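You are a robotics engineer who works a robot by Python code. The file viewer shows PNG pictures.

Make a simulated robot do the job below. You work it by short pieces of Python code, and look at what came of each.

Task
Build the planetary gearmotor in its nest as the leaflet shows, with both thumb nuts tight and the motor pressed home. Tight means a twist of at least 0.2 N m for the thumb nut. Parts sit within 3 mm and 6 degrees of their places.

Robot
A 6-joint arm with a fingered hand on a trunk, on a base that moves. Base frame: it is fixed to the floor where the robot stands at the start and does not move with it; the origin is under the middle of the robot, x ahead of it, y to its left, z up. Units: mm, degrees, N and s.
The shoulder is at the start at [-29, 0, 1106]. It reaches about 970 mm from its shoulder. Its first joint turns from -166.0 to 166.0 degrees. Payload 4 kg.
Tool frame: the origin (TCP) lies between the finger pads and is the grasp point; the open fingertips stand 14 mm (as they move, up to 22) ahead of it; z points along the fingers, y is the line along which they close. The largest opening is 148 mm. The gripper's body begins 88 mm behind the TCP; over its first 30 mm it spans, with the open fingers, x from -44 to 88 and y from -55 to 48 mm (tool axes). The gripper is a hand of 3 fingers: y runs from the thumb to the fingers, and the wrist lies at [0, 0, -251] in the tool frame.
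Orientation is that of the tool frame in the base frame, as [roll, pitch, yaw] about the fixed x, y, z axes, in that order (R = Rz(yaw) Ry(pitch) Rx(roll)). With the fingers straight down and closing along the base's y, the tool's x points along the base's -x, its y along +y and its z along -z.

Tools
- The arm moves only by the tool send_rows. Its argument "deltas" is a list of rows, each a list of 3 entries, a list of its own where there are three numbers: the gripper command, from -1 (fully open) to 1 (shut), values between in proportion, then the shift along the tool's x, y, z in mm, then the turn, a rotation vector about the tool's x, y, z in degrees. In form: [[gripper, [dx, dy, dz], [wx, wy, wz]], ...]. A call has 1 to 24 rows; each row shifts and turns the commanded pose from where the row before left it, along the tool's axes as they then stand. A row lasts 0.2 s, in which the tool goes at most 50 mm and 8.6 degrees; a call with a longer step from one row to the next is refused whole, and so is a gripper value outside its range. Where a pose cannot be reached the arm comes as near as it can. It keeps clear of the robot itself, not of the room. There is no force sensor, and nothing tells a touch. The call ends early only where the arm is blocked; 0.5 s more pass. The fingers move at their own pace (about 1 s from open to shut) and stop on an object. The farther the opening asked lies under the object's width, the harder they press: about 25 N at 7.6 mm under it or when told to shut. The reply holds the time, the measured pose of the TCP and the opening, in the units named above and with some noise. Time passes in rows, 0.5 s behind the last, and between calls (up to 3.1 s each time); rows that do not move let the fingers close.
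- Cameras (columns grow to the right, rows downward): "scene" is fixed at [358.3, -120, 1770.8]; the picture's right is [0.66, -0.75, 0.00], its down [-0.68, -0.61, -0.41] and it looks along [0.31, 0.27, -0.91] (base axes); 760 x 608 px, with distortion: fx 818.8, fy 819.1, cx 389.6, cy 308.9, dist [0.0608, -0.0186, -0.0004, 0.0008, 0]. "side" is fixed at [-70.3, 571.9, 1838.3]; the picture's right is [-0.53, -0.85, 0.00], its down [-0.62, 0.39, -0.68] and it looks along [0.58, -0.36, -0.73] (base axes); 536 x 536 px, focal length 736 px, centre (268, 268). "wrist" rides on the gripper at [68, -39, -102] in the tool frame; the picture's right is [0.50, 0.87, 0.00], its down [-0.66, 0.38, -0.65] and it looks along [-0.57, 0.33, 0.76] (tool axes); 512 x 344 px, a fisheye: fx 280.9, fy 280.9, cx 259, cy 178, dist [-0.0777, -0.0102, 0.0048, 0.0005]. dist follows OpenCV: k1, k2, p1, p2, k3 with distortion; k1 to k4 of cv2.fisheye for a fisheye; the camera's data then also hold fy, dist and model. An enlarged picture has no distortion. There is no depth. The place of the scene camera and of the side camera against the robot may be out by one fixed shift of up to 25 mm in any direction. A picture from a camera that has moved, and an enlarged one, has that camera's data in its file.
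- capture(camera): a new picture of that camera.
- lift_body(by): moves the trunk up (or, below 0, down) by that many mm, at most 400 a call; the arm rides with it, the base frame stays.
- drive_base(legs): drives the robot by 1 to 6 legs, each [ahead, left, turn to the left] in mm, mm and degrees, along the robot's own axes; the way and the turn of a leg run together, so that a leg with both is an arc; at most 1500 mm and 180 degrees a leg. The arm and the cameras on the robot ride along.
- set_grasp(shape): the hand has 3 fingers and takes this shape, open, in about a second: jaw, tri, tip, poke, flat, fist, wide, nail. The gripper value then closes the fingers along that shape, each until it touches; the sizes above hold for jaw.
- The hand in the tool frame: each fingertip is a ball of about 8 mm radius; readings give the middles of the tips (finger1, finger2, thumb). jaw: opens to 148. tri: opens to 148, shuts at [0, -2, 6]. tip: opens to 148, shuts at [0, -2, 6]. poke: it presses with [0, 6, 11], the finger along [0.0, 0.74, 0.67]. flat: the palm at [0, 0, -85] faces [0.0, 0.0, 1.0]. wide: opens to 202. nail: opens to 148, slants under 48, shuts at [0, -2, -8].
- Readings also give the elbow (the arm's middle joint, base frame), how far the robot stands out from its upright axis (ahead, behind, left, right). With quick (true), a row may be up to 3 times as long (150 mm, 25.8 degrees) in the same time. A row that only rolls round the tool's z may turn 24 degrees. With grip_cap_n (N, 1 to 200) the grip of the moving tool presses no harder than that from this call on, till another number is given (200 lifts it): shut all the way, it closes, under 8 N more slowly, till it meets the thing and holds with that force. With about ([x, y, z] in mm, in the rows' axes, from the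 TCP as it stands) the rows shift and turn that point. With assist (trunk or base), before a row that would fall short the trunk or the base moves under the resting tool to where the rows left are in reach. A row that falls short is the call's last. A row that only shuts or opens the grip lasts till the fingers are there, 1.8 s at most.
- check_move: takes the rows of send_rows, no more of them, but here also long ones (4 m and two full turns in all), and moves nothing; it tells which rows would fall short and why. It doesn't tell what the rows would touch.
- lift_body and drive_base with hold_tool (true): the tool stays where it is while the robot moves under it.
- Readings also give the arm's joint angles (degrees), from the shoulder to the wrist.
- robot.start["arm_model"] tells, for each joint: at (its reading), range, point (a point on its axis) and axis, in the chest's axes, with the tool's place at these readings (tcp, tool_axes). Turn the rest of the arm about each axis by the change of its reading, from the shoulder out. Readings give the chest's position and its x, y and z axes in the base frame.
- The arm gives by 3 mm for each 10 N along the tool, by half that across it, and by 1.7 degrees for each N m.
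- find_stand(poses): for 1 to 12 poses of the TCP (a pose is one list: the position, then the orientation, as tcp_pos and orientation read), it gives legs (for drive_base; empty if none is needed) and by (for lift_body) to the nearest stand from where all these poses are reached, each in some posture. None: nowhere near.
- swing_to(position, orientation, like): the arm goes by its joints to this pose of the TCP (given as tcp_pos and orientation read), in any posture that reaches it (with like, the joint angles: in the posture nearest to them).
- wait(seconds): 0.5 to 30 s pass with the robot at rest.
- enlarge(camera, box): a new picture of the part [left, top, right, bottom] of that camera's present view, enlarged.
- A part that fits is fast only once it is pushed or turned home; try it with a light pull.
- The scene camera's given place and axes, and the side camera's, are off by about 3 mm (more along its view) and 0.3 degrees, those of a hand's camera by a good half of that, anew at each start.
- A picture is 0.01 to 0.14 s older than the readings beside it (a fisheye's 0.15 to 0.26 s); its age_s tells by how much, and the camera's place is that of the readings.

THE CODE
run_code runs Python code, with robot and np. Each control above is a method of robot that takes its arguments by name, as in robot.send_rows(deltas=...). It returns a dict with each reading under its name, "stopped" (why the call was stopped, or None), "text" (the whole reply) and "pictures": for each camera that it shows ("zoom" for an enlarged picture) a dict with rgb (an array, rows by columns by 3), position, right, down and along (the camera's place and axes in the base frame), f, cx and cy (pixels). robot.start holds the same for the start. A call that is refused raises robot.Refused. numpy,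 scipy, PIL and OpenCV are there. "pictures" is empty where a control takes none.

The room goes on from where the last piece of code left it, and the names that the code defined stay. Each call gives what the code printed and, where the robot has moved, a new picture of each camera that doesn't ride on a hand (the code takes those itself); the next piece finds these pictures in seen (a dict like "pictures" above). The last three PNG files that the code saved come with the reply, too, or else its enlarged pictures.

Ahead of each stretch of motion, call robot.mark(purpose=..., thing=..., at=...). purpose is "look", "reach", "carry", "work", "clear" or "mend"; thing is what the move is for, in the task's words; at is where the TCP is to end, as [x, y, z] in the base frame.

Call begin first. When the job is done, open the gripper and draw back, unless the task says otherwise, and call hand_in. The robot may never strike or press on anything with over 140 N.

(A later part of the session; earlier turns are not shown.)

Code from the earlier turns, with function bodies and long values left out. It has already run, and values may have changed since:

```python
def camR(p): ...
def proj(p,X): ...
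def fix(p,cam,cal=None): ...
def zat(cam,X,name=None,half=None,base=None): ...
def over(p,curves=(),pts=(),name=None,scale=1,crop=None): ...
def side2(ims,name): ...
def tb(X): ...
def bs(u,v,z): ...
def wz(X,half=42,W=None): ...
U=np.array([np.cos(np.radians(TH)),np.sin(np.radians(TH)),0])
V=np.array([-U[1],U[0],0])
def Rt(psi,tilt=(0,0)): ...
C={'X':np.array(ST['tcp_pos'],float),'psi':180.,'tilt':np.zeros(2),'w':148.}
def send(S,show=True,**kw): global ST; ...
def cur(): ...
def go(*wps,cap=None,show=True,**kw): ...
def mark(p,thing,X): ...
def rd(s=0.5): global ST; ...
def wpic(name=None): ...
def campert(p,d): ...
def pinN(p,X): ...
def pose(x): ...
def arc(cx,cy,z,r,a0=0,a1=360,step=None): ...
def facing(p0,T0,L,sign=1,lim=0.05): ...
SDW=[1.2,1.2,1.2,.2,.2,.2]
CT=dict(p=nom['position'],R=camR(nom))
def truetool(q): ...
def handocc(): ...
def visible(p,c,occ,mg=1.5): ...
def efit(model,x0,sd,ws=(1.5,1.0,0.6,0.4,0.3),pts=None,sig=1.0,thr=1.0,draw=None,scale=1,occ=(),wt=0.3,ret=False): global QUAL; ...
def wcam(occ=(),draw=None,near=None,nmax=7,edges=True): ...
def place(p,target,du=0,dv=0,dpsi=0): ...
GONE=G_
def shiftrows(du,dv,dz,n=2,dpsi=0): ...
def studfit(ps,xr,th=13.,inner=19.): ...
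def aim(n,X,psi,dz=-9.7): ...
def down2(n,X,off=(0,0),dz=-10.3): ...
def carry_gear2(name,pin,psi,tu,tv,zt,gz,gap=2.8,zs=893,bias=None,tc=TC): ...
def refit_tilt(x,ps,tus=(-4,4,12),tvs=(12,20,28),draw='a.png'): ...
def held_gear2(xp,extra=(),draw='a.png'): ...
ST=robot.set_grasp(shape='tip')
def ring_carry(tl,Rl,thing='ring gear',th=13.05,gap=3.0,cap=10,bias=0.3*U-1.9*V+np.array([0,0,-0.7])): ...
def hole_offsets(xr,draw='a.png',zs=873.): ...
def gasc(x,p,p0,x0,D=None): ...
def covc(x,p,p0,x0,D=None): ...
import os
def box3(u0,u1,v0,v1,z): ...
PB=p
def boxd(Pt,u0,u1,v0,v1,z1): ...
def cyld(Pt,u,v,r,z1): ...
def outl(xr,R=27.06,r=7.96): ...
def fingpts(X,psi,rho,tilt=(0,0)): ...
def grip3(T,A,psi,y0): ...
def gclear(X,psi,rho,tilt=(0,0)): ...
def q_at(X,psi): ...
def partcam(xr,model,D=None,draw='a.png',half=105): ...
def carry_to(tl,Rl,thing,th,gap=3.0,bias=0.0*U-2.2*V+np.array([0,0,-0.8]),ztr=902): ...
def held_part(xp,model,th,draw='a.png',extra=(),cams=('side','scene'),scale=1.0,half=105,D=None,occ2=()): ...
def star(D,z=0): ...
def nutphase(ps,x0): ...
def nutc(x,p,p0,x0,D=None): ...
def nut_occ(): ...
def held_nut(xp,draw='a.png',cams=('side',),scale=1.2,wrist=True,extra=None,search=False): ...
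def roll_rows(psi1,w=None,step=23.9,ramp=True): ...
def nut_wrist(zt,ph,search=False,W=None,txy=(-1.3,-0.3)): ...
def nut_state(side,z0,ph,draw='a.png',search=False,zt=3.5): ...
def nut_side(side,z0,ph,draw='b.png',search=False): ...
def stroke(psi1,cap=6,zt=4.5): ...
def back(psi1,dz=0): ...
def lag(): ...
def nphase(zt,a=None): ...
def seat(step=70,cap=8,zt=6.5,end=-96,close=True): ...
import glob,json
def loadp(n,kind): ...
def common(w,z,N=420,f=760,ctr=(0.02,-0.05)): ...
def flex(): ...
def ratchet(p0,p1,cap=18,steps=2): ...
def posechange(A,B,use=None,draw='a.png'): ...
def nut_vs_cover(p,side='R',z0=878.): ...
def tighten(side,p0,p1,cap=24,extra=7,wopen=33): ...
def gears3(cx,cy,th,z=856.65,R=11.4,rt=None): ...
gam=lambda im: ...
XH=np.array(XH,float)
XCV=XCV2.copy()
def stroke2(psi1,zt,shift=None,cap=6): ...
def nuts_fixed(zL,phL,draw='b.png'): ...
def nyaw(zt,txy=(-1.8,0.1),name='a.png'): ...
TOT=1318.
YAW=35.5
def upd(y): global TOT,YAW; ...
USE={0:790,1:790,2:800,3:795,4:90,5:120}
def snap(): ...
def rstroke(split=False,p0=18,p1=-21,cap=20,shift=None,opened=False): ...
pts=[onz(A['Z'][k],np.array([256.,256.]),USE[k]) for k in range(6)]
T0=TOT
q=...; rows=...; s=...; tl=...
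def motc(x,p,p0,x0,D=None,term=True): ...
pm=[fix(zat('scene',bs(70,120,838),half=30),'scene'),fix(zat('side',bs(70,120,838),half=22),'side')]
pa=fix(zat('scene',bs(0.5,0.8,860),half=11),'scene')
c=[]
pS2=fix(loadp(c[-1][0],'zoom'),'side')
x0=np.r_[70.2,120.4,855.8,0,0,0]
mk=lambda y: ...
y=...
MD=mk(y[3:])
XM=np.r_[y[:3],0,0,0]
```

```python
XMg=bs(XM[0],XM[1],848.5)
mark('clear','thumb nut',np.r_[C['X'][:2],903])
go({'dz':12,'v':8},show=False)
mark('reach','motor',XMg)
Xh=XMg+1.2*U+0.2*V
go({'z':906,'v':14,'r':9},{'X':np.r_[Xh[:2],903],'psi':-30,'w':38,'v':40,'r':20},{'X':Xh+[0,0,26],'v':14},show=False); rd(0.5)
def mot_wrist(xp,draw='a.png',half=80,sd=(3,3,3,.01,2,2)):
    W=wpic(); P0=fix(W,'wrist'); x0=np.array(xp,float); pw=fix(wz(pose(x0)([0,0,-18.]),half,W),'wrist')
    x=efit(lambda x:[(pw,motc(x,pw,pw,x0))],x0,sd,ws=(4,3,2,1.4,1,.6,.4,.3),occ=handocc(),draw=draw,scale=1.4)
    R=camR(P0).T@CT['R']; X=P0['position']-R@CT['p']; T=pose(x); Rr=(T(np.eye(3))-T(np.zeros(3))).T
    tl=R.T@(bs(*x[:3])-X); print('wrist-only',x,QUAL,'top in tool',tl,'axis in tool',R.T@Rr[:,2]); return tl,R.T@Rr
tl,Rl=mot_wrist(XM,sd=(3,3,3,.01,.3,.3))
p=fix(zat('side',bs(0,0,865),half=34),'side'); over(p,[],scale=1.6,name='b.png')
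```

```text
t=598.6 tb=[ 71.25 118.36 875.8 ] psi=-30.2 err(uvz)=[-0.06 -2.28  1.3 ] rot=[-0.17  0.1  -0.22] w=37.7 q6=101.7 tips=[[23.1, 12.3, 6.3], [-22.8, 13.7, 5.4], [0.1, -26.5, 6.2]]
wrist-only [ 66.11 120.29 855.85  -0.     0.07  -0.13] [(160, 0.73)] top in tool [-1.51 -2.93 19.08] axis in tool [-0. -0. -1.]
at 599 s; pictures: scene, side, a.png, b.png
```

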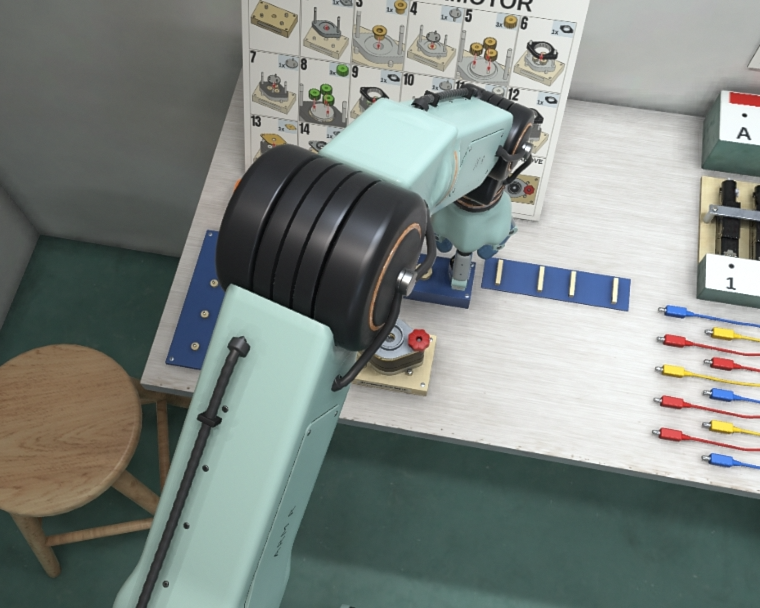

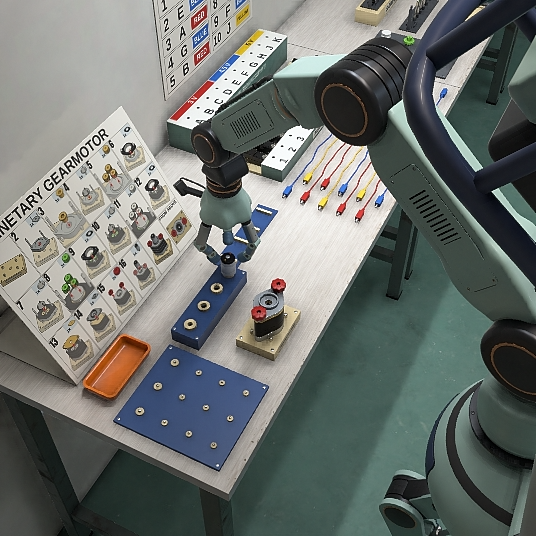

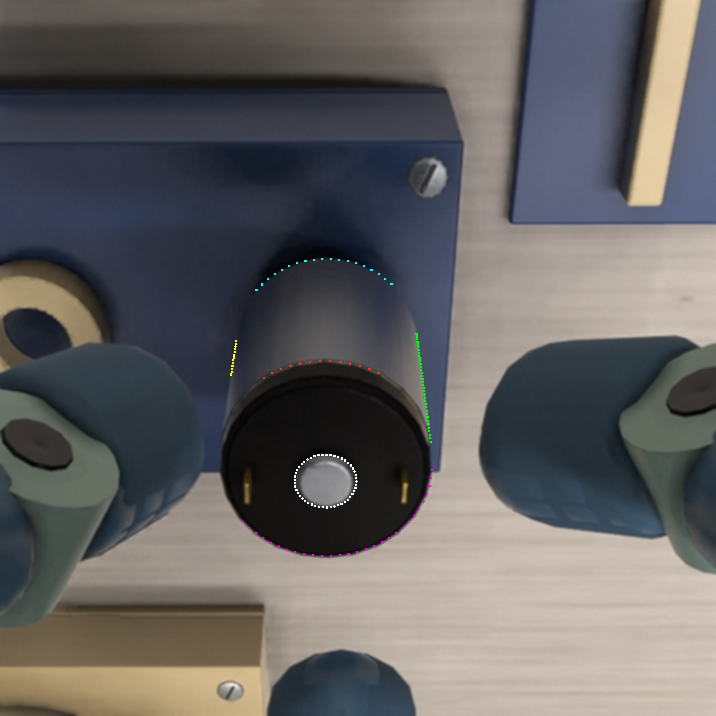

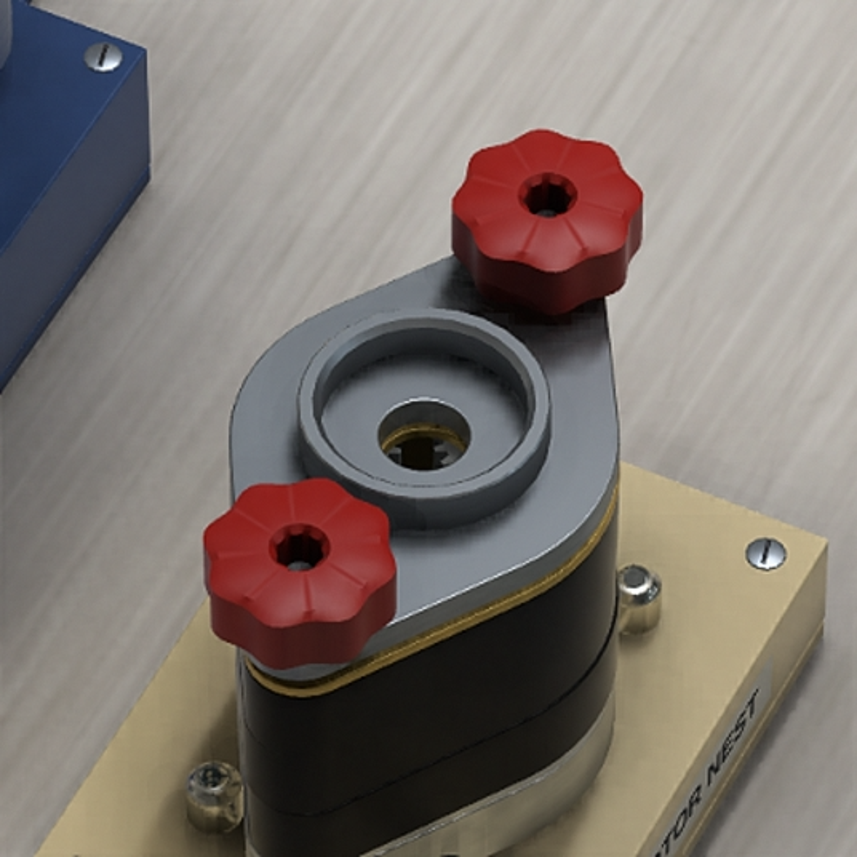

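```python
ps=[fix(zat(c,bs(0,0,865),half=h),c) for c,h in(('side',34),('scene',45))]; out=[]
for x1,pp in ((np.r_[36,-0.4,877.5,30,0,0],ps),(np.r_[-36,1,877.5,YAW,0,0],ps[:1])):
    xn=efit(lambda x:[(p,nutc(x,p,p,x1)) for p in pp],x1,[1,1,1 if len(pp)>1 else .05,3,.3,.3],ws=(1.5,1.,.6,.4,.3)); print('nut',xn,QUAL); out.append(xn)
NUTS=out; ON=[('disc',bs(n[0],n[1],n[2]+dz),13.4,1) for n in NUTS for dz in(0,-4.5,-9)]
x0=XCV.copy(); xc=efit(lambda x:[(p,covc(x,p,p,x0)) for p in ps],x0,[1,1,.1,2,.1,.1],ws=(1.5,1,.6,.4,.3),occ=ON,draw='b.png',scale=1.3); print('cover',xc,QUAL); XCV=xc
Xt=C['X']+Rt(C['psi'])@np.array([-0.2,-2.2,0])+[0,0,-25.7]
go({'X':Xt+[0,0,17],'v':8,'r':3},{'X':Xt+[0,0,3],'v':7,'r':1},{'X':Xt,'v':3,'w':33},show=False); rd(0.5)
tl,Rl=mot_wrist(XM,sd=(3,3,3,.01,.3,.3))
```

```text
nut [ 35.96  -0.79 877.55  30.87  -0.25   0.24] [(208, 0.89), (191, 0.99)]
nut [-36.     1.2  877.5   11.62  -0.22   0.04] [(208, 0.92)]
cover [  0.41   0.56 863.79  -1.39   0.02   0.06] [(212, 0.79), (208, 0.73)]
t=600.8 tb=[ 68.36 120.93 848.6 ] psi=-30.2 err(uvz)=[-0.94 -0.64 -0.2 ] rot=[-0.17  0.1  -0.22] w=32.7 q6=101.8 tips=[[21.5, 12.7, 5.3], [-20.6, 12.0, 5.8], [-0.4, -23.6, 5.6]]
wrist-only [ 66.03 118.53 856.69  -0.     0.08  -0.1 ] [(171, 0.78)] top in tool [-2.42 -0.53 -8.27] axis in tool [-0.01  0.   -1.  ]
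at 601 s; pictures: scene, side, b.png, a.png
```

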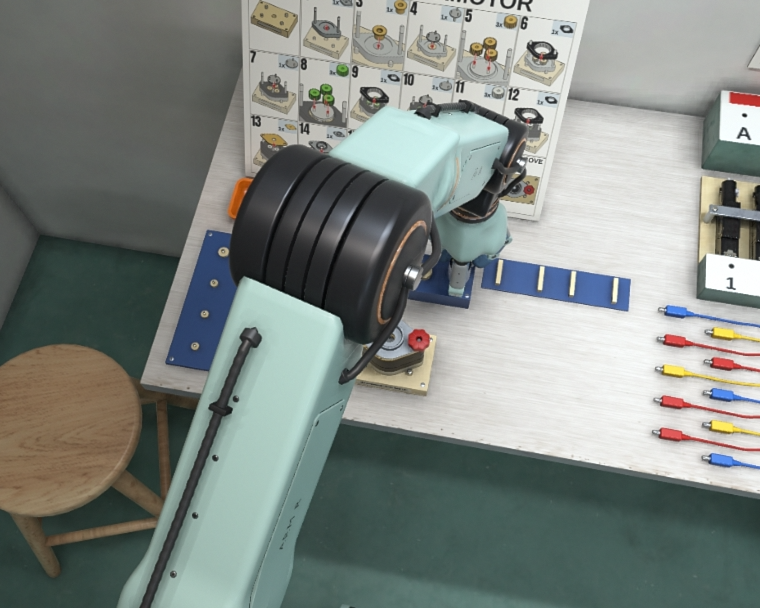

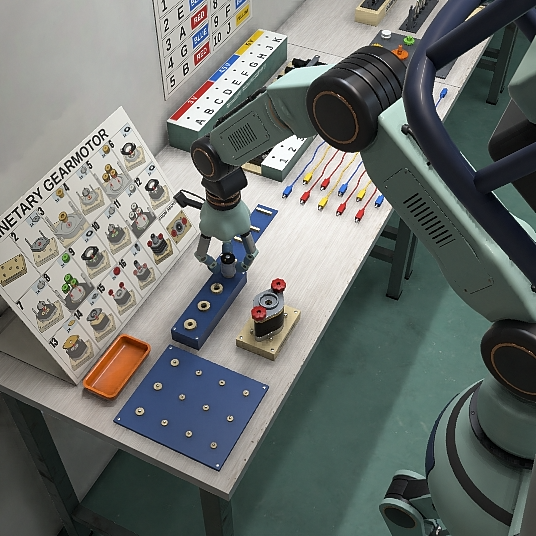

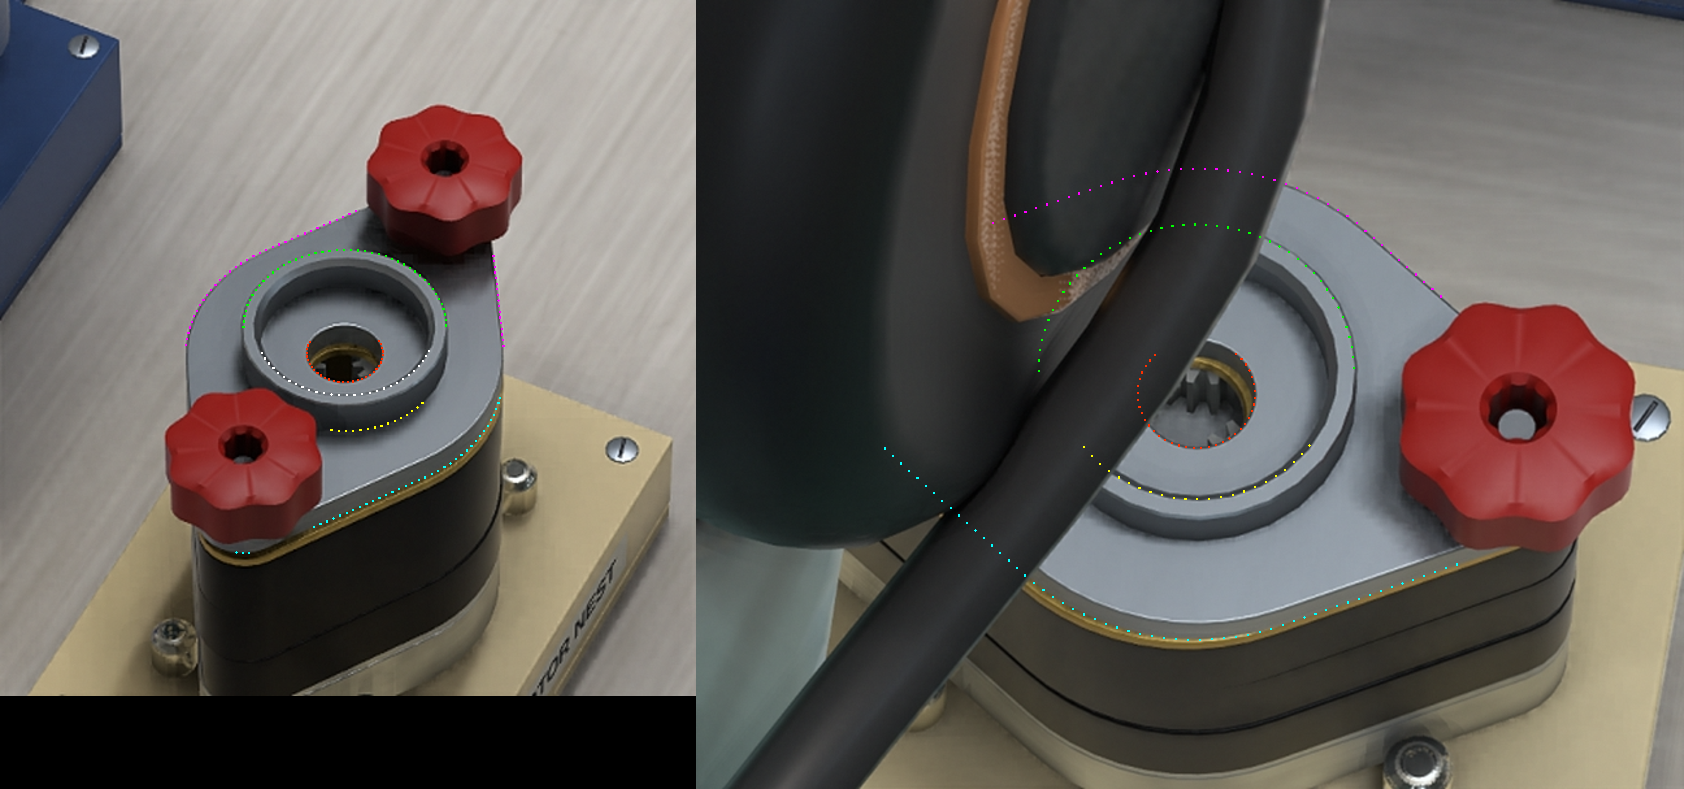

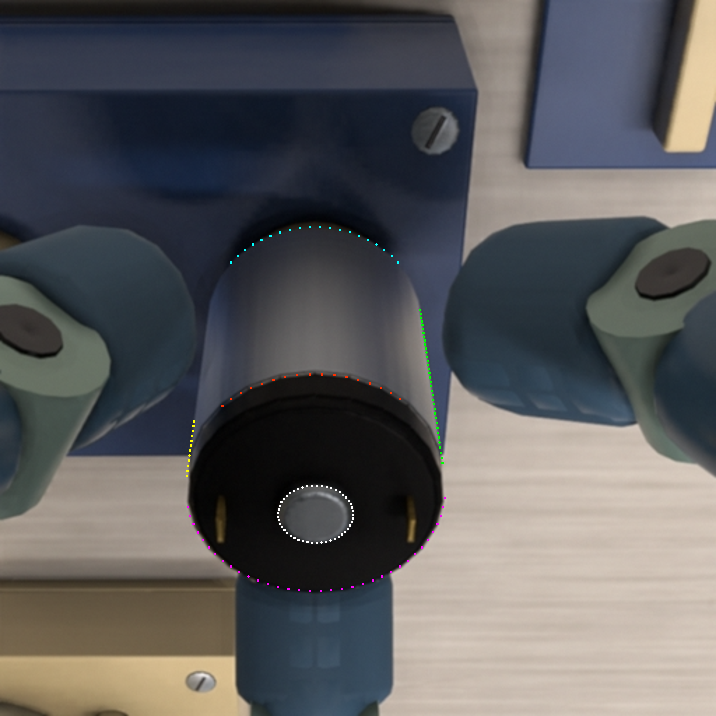

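```python
s=cur(); s[:3]+=Rt(C['psi'])@np.array([-0.8,-0.1,0])+[0,0,0.6]; s2=s.copy(); s2[6]=0
send([s,s2],grip_cap_n=10)
tl,Rl=mot_wrist(np.r_[66.5,119,856.5,0,0,0])
```

```text
t=602.0 tb=[ 68.84 120.17 847.  ] psi=-30.2 err(uvz)=[ 0.02 -0.75 -2.4 ] rot=[-0.17  0.1  -0.22] w=21.3 q6=101.9 tips=[[17.7, 10.4, 5.5], [-17.9, 11.4, 5.5], [0.2, -18.0, 6.2]]
wrist-only [ 66.75 119.13 855.43  -0.     0.42  -0.06] [(131, 0.83)] top in tool [-2.31  0.6  -7.86] axis in tool [-0.01  0.   -1.  ]
at 602 s; pictures: scene, side, a.png
```

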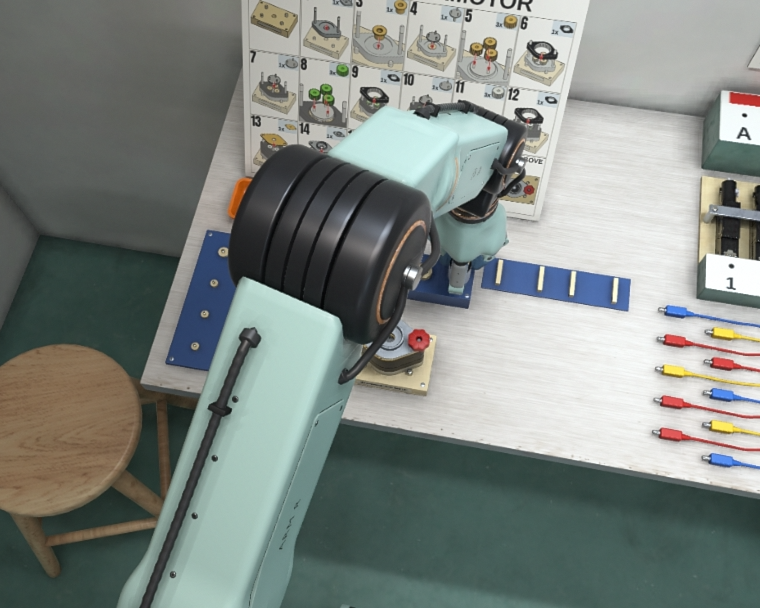

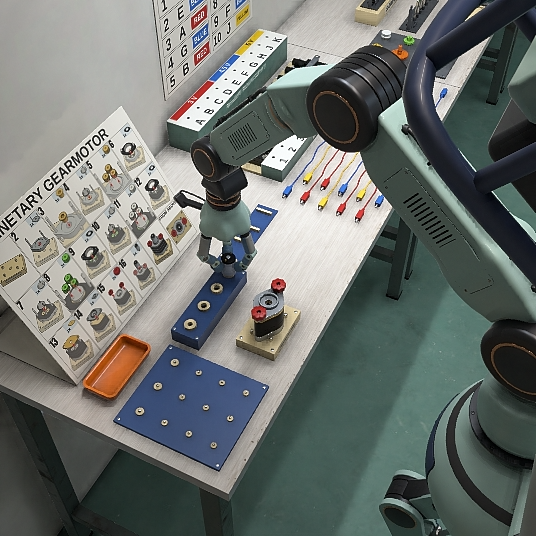

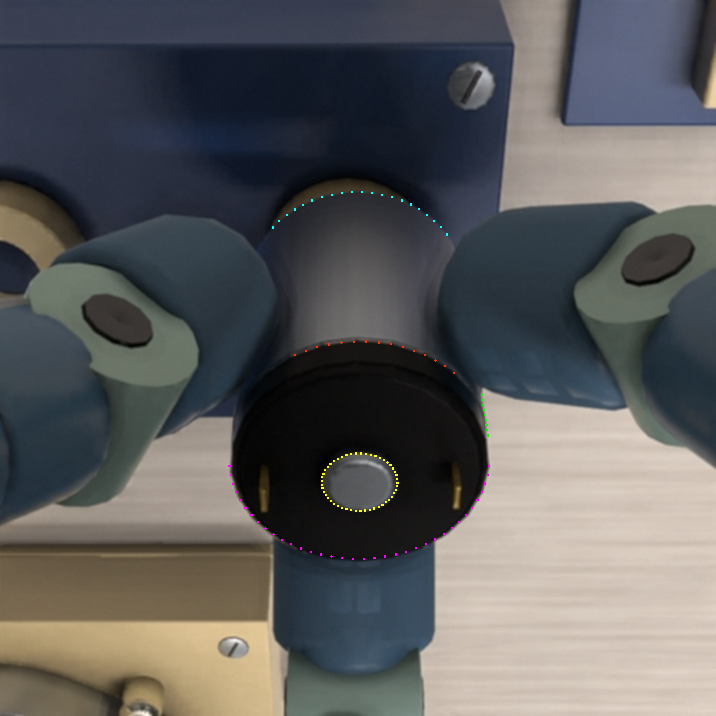

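```python
psi=C['psi']-1.4; Rn=Rt(psi); bias=np.array([1.0,-0.3,-1.0])
tg=bs(XCV[0]-bias[0],XCV[1]-bias[1],893+36-bias[2])-Rn@np.array([-1.9,0.2,-7.9])
mark('carry','motor',np.r_[tg[:2],893.])
go({'dz':26,'v':8,'r':4},{'z':928,'v':26,'r':35},{'X':np.r_[tg[:2],930],'psi':psi,'v':30,'r':4},{'X':tg,'v':6},show=False,cap=12); rd(0.6); GONE.add('motor') if hasattr(GONE,'add') else GONE.append('motor')
def held_mot(xp,draw='a.png',scale=1.3,extra=(),cams=('side','scene')):
    x0=np.array(xp,float); mo=[('disc',pose(x0)([0,0,-z]),14.,3) for z in(0,12,24,36)]
    W,dW,qb=wcam(occ=[('dia',np.r_[XH[:4]],z,3.) for z in(864,857,845,832)]+mo+ON); X,R=truetool(qb)
    pw=campert(fix(wz(pose(x0)([0,0,-25.]),85,W),'wrist'),dW); ps=[pw]+[fix(zat(c,pose(x0)([0,0,-28.]),half=28 if c=='side' else 40),c) for c in cams]
    O=handocc()+[o for o in ON]+([('disc',bs(XCV[0],XCV[1],871.),17.2,1.)] if x0[2]<908 else [])
    x=efit(lambda x:[(p,motc(x,p,p,x0)) for p in ps],x0,[2,2,2,.01,2,2],ws=(2.5,1.8,1.2,.8,.5,.3),occ=O)
    tl=R.T@(bs(*x[:3])-X); print('motor',x,QUAL,'in tool',tl,'bottom edge',tb(pose(x)([0,0,-36.])))
    side2([over(p,[c[v] for c in motc(x,p,p,x0) for v in[visible(p,c,O,-1)] if v.any()]+list(extra),scale=scale if i<2 else scale*0.7) for i,p in enumerate(ps)],draw)
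    return x,tl,ps
xm,tl,ps=held_mot(np.r_[XCV[:2],929,0,0,0])
```

```text
t=605.3 tb=[ -2.49   1.92 918.5 ] psi=-31.7 err(uvz)=[-2.72 -0.67 -3.6 ] rot=[-0.2   0.24 -0.32] w=22.6 q6=107.6 tips=[[17.6, 9.9, 5.0], [-17.4, 10.1, 6.2], [0.2, -18.0, 6.2]]
cam [ 1.24 -2.42 -0.34 -0.06 -0.1   0.12] res [0.2 0.1]
true TCP [  0.48   4.06 920.45] minus command [ 0.25  1.47 -1.65] rot [-0.06  0.07 -0.12]
motor [ -0.23   1.26 928.35  -0.     0.52  -0.04] [(134, 0.58), (137, 0.8), (8, 0.25)] in tool [-2.78  0.85 -7.9 ] bottom edge [ -0.21   1.58 892.36]
at 605 s; pictures: scene, side
```

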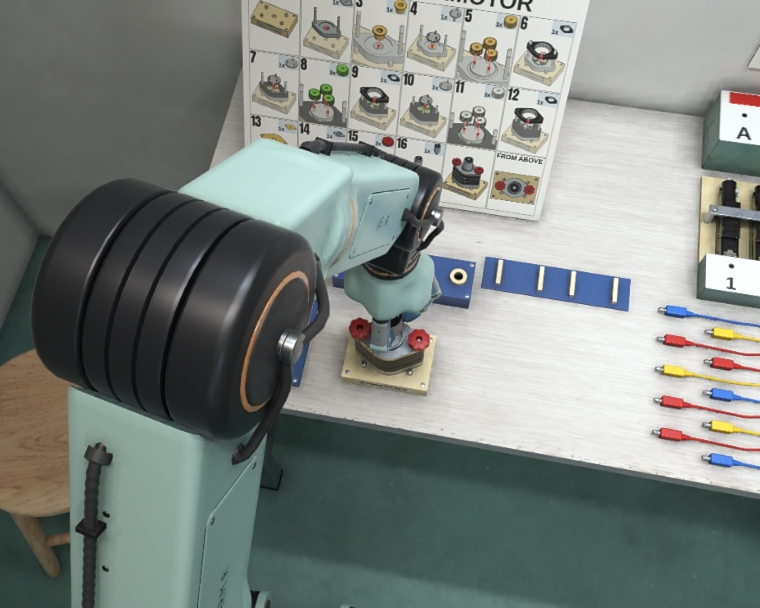

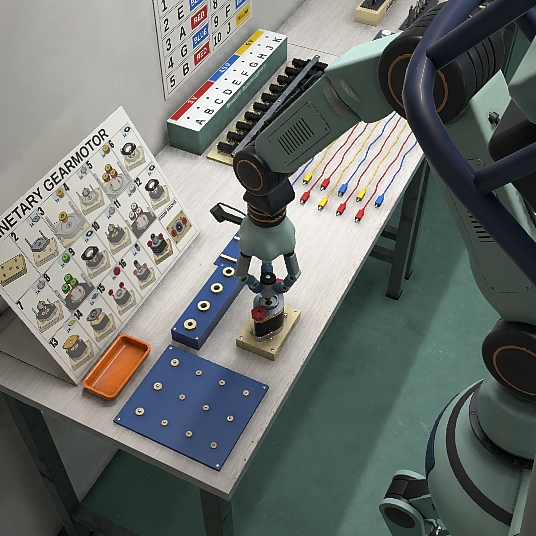

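```python
x0=xm.copy(); O=handocc()
side2([over(p,[c[v] for c in motc(xm,p,p,x0) for v in[visible(p,c,O,-1)] if v.any()]+covc(XCV,p,p,XCV),scale=1.7) for p in ps[:2]],'a.png')
p=fix(zat('side',bs(0,1,882),half=14),'side'); gam(over(p,[pose(xm)(arc(0,0,-z,4.9)) for z in(50,52,54)],scale=1.8)).save('b.png')
```

```text
at 605 s; pictures: a.png, b.png
```

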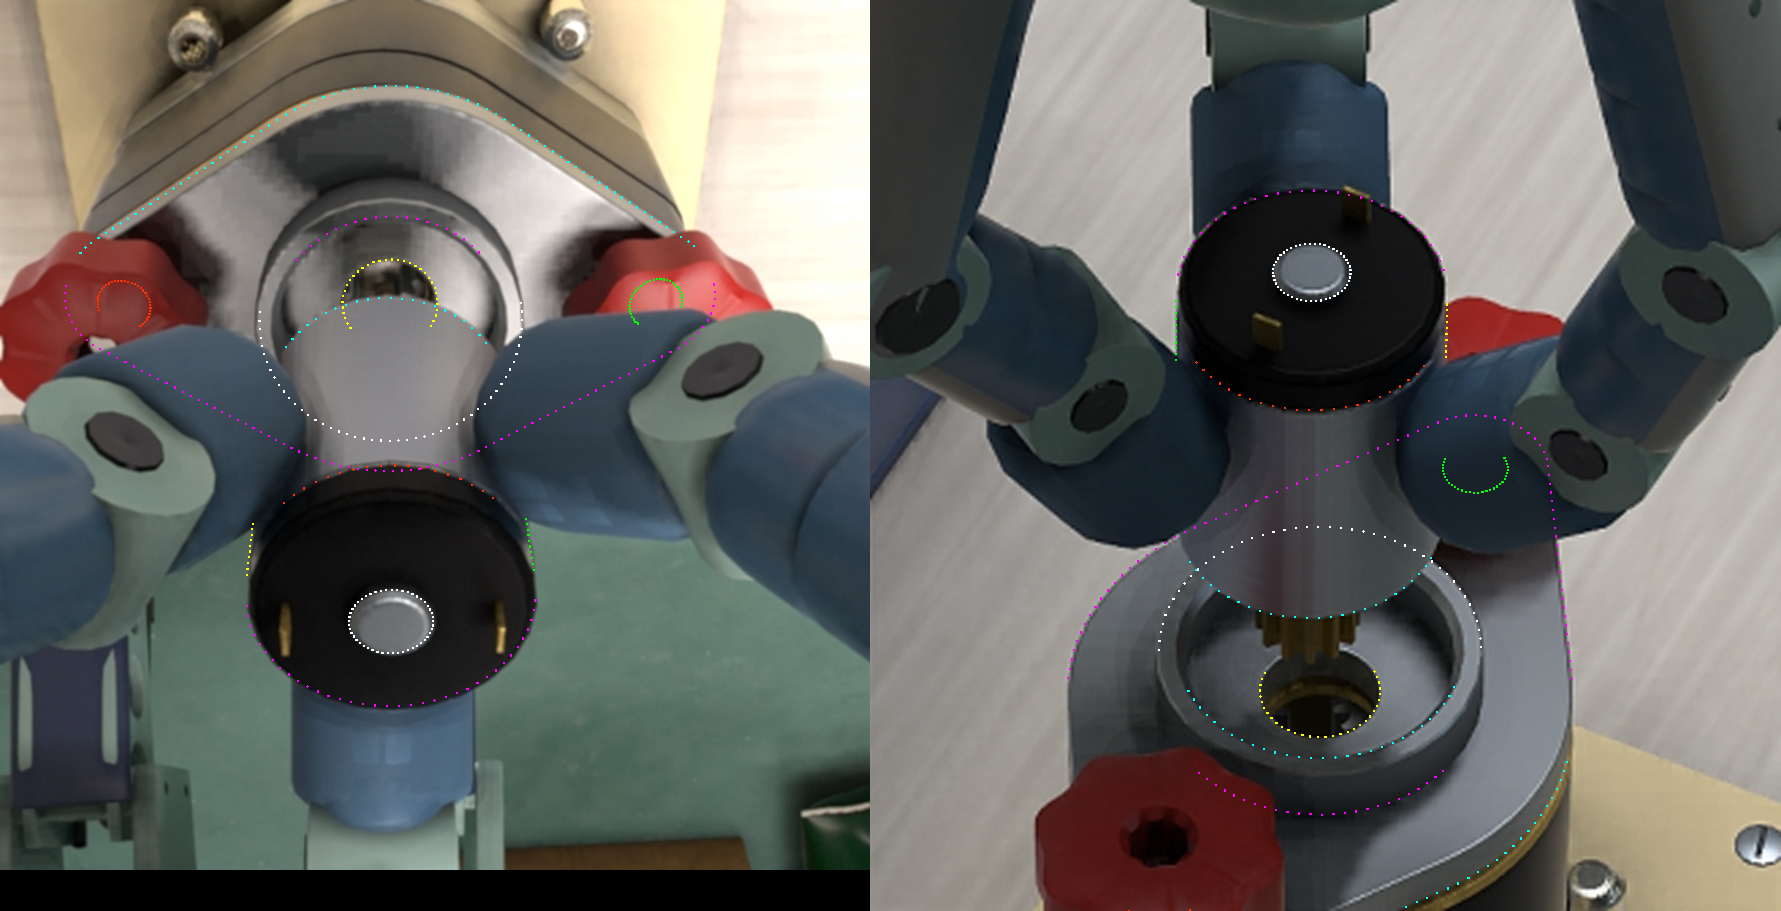

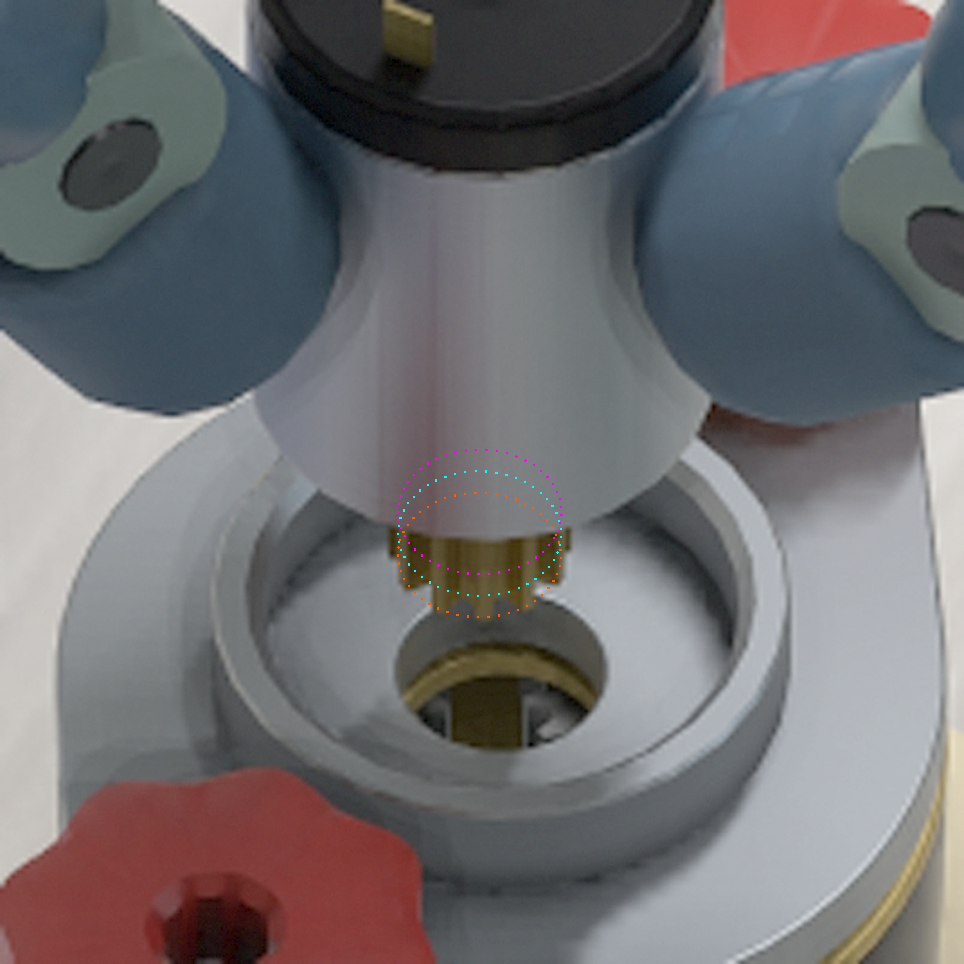

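```python
wp=place(tb(pose(xm)([0,0,-45.])),[XCV[0]-0.05,XCV[1]+0.25,928.35-45-8.8],-0.4,0.0,0.0)
go(dict(wp,v=4,r=0.5),show=False); rd(0.5)
xm,tl,ps=held_mot(np.r_[XCV[:2],919.5,0,0,0],cams=('side',),scale=1.6)
pc=[fix(zat('scene',bs(70,120,816),half=20),'scene'),fix(zat('side',bs(70,120,816),half=14),'side')]
y=efit(lambda y:[(p,[pose(y[:3])(arc(0,0,0,6.)*y[3]/6.)]) for p in pc],[70.1,120.4,817.5,6.],[1,1,2,2],ws=(2,1.2,.8,.5,.3),draw='b.png',scale=1.2); print('collar',y,QUAL)
```

```text
t=606.8 tb=[  0.68   1.17 912.6 ] psi=-31.7 err(uvz)=[-0.11 -0.84 -0.69] rot=[ 0.2   0.24 -0.32] w=22.6 q6=107.2 tips=[[17.6, 9.9, 5.0], [-17.4, 10.1, 6.2], [0.2, -18.0, 6.2]]
cam [ 0.3  -0.75 -1.01 -0.18 -0.16  0.06] res [0.1]
true TCP [  0.37   1.94 912.76] minus command [-0.42 -0.06 -0.53] rot [ 0.29 -0.02 -0.29]
motor [  0.6    0.24 922.84   0.     0.52  -0.21] [(137, 0.42), (140, 0.81)] in tool [ -1.35   1.11 -10.08] bottom edge [  0.73   0.56 886.84]
collar [ 70.09 120.34 817.53   5.92] [(50, 1.0), (50, 1.0)]
at 607 s; pictures: scene, side, a.png, b.png
```

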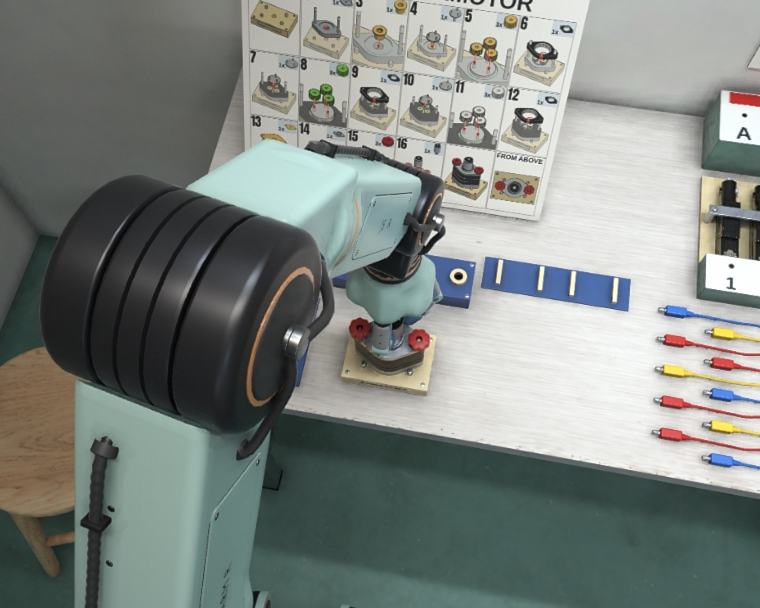

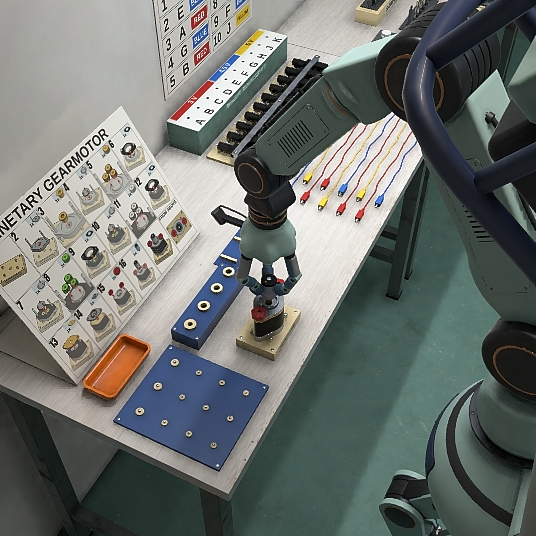

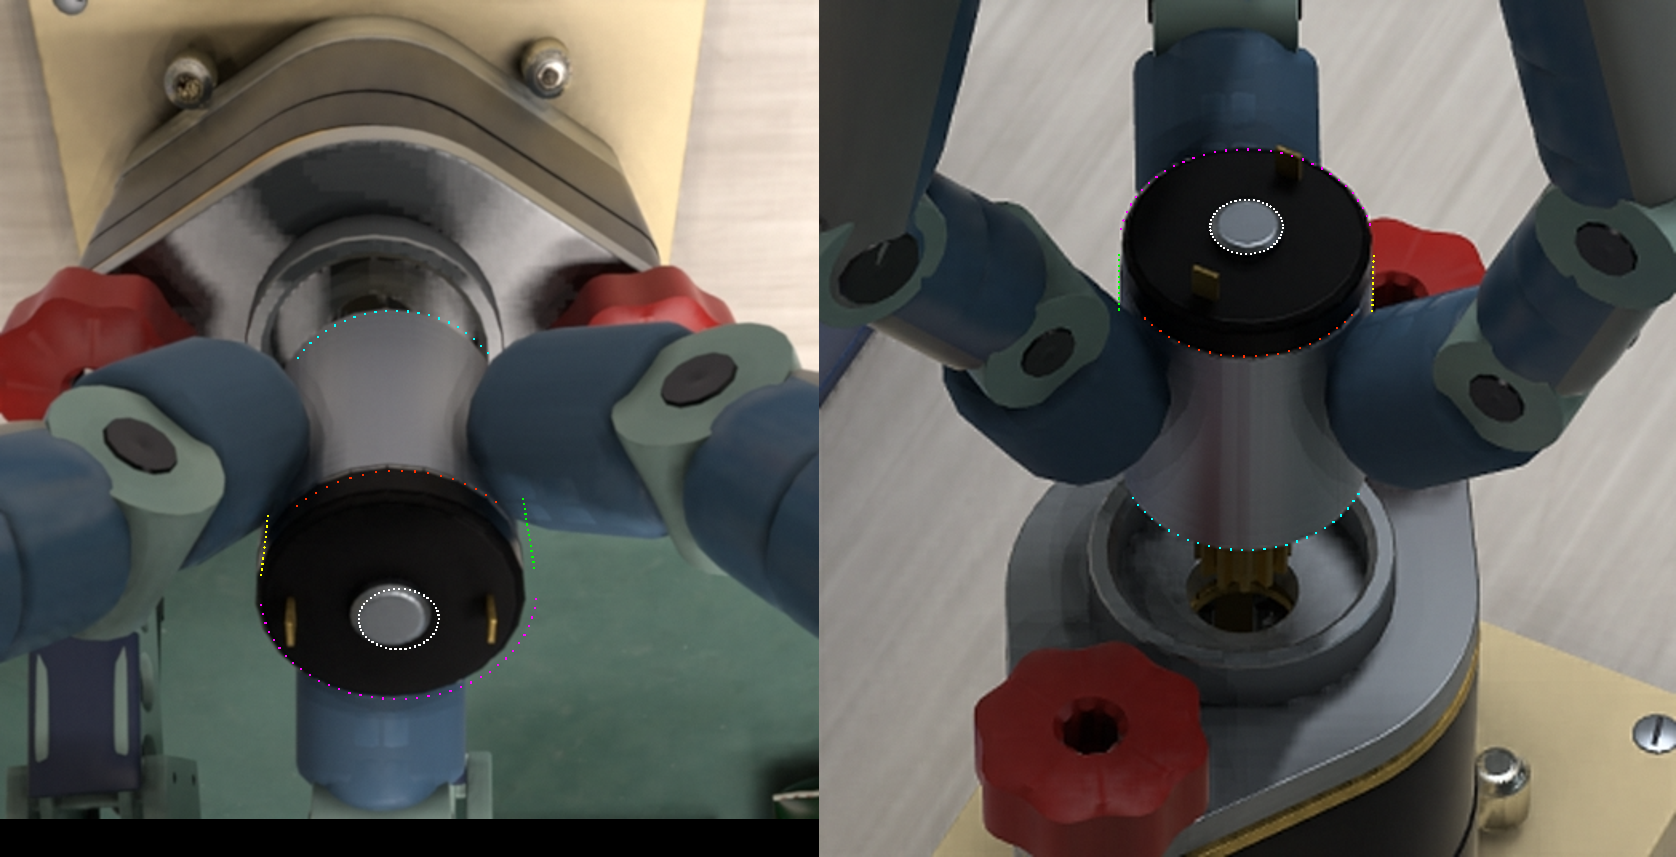

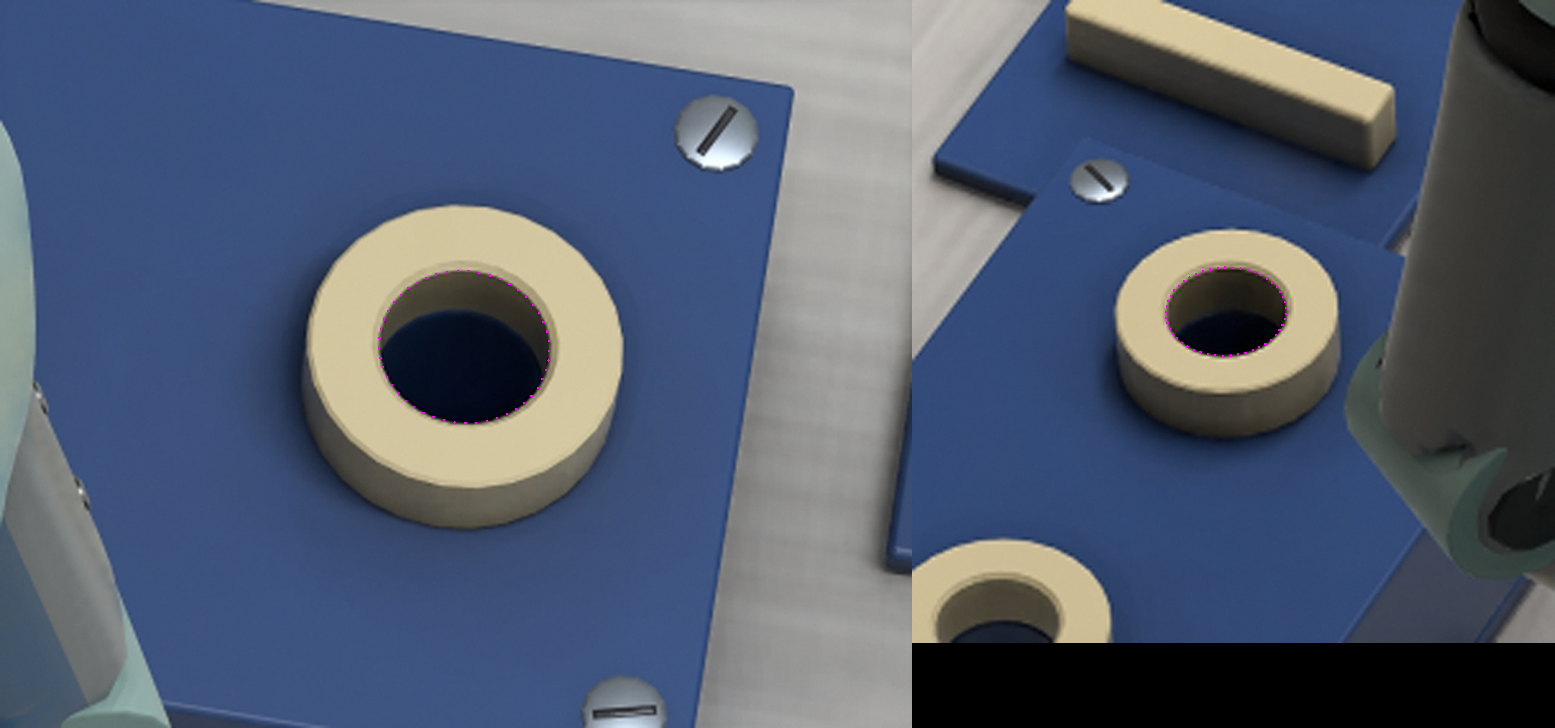

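```python
def mot_state(xp,draw='a.png',tool=(-2.3,0.6,-7.9),free=False):
    global XCV
    W=wpic(); P0=fix(W,'wrist'); Rw=camR(P0).T@CT['R']; Xw=P0['position']-Rw@CT['p']; c=Xw+Rw@np.array(tool); xw0=np.r_[tb(c),0,xp[4:6]]
    pw=fix(wz(c-[0,0,28],110,W),'wrist'); O=handocc(); low=xp[2]<909
    xw=efit(lambda x:[(pw,motc(x,pw,pw,xw0))],xw0,[2,2,2,.01,1,1],ws=(2.,1.4,1,.6,.4,.3),occ=O); tl=Rw.T@(bs(*xw[:3])-Xw); q0=QUAL
    x0=np.r_[xp[:3],0,xw[4:6]]; d0=np.r_[bs(*x0[:3])-bs(*xw[:3]),0,0,0]; psd=fix(zat('side',bs(x0[0],x0[1],x0[2]-26),half=30),'side')
    T0=pose(x0); mo=[('cap',T0([0,0,-9.]),T0([0,0,-27.]),12.5)]
    def cov(q,p,dx):
        xc=XCV+np.r_[dx[:2],0,dx[2],0,0]; cs=covc(xc,q,p,XCV)
        for n in NUTS:
            a=np.radians(dx[2]); nn=n+np.r_[dx[0]-a*n[1],dx[1]+a*n[0],0,dx[2],0,0]; cs+=nutc(nn,q,p,n)
        return cs
    Om=O+[('disc',T0([0,0,-z]),14.,1.) for z in(0,9,18,27,36)]+[('disc',bs(n[0],n[1],n[2]+dz),12.,5.) for n in NUTS for dz in(0,-4.5,-9)]
    # camera (and stack) from cover and nuts
    y=efit(lambda y:[(campert(pw,y[:6]),cov(campert(pw,y[:6]),pw,y[6:])),(psd,cov(psd,psd,y[6:]))],np.r_[d0,0,0,0],np.r_[2,2,2,SDW[3:],.5,.5,.5],ws=(2.5,1.8,1.2,.8,.5,.3),occ=Om); q1=QUAL; d=y[:6]; q=campert(pw,d)
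    x0[:3]=tb(bs(*xw[:3])+d[:3]); Ob=O+ON+([('disc',bs(XCV[0],XCV[1],871.),17.2,1.)] if low else [])
    x=efit(lambda x:[(q,motc(x,q,pw,x0)),(psd,motc(x,psd,psd,x0))],x0,[2,2,2,.01,2,2],ws=(1.5,1.,.6,.4,.3),occ=Ob)
    X,R=truetool(campert(P0,d)); B=XCV[:2]+y[6:8]
    print('in tool',tl,q0,'| stack shift',y[6:],q1,'| motor',x,QUAL); print('boss',B,'bottom-boss',tb(pose(x)([0,0,-37.]))-np.r_[B,863.85],'pinion-boss',tb(pose(x)([0,0,-53.]))-np.r_[B,863.85])
    side2([over(p,[c[v] for c in motc(x,p,pp,x0) for v in[visible(p,c,Ob,-1)] if v.any()]+[c[v] for c in cov(p,pp,y[6:]) for v in[visible(p,c,Om,-1)] if v.any()],scale=1.7) for p,pp in((q,pw),(psd,psd))],draw)
    return x,tl,B,X
xm,tl,B,Xtrue=mot_state(np.r_[0.3,0.5,921.5,0,0.5,0])
```

```text
true TCP [  2.54   2.97 911.68] minus command [ 1.75  0.97 -1.61] rot [ 0.08  0.2  -0.37]
in tool [-2.28  0.61 -8.72] [(135, 0.7)] | stack shift [-0.03  0.05  0.06] [(245, 0.6), (378, 0.91)] | motor [  2.11   1.07 920.82  -0.     0.44  -0.19] [(130, 0.58), (137, 0.74)]
boss [0.38 0.61] bottom-boss [ 1.85  0.74 19.97] pinion-boss [1.9  0.87 3.97]
at 607 s; pictures: a.png
```

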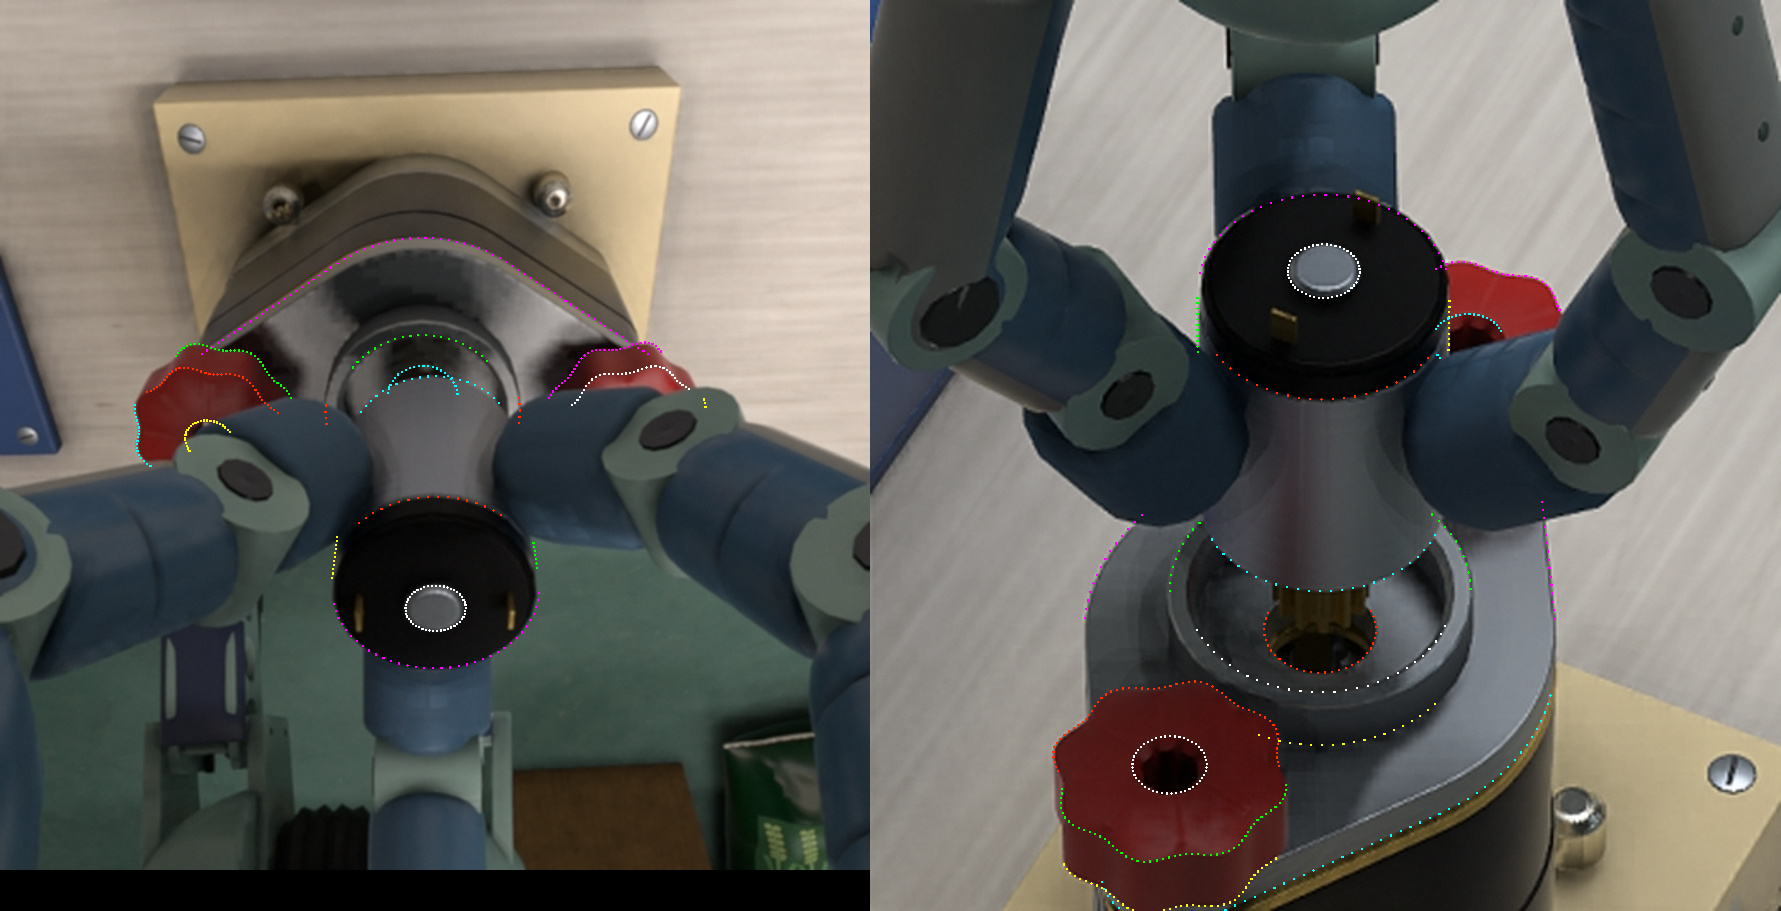

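```python
send(shiftrows(-1.6,-0.7,-2.6,n=2),show=False); rd(0.5)
xm,tl,B,Xtrue=mot_state(np.r_[0.3,0.5,918.2,0,0.4,-0.1])
```

```text
t=608.0 tb=[ -1.15   1.81 909.4 ] psi=-31.7 err(uvz)=[-0.34  0.5  -1.29] rot=[ 0.2   0.24 -0.32] w=22.6 q6=107.5 tips=[[17.6, 9.9, 5.0], [-17.4, 10.1, 6.2], [0.2, -18.0, 6.2]]
true TCP [  0.55   2.72 909.07] minus command [ 1.36  1.42 -1.62] rot [ 0.09  0.16 -0.38]
in tool [-2.12  0.5  -8.92] [(137, 0.74)] | stack shift [-0.02  0.04  0.04] [(210, 0.56), (389, 0.91)] | motor [  0.16   0.85 918.29  -0.     0.52  -0.13] [(132, 0.52), (138, 0.78)]
boss [0.4  0.61] bottom-boss [-0.16  0.58 17.45] pinion-boss [-0.12  0.72  1.45]
at 608 s; pictures: scene, side, a.png
```

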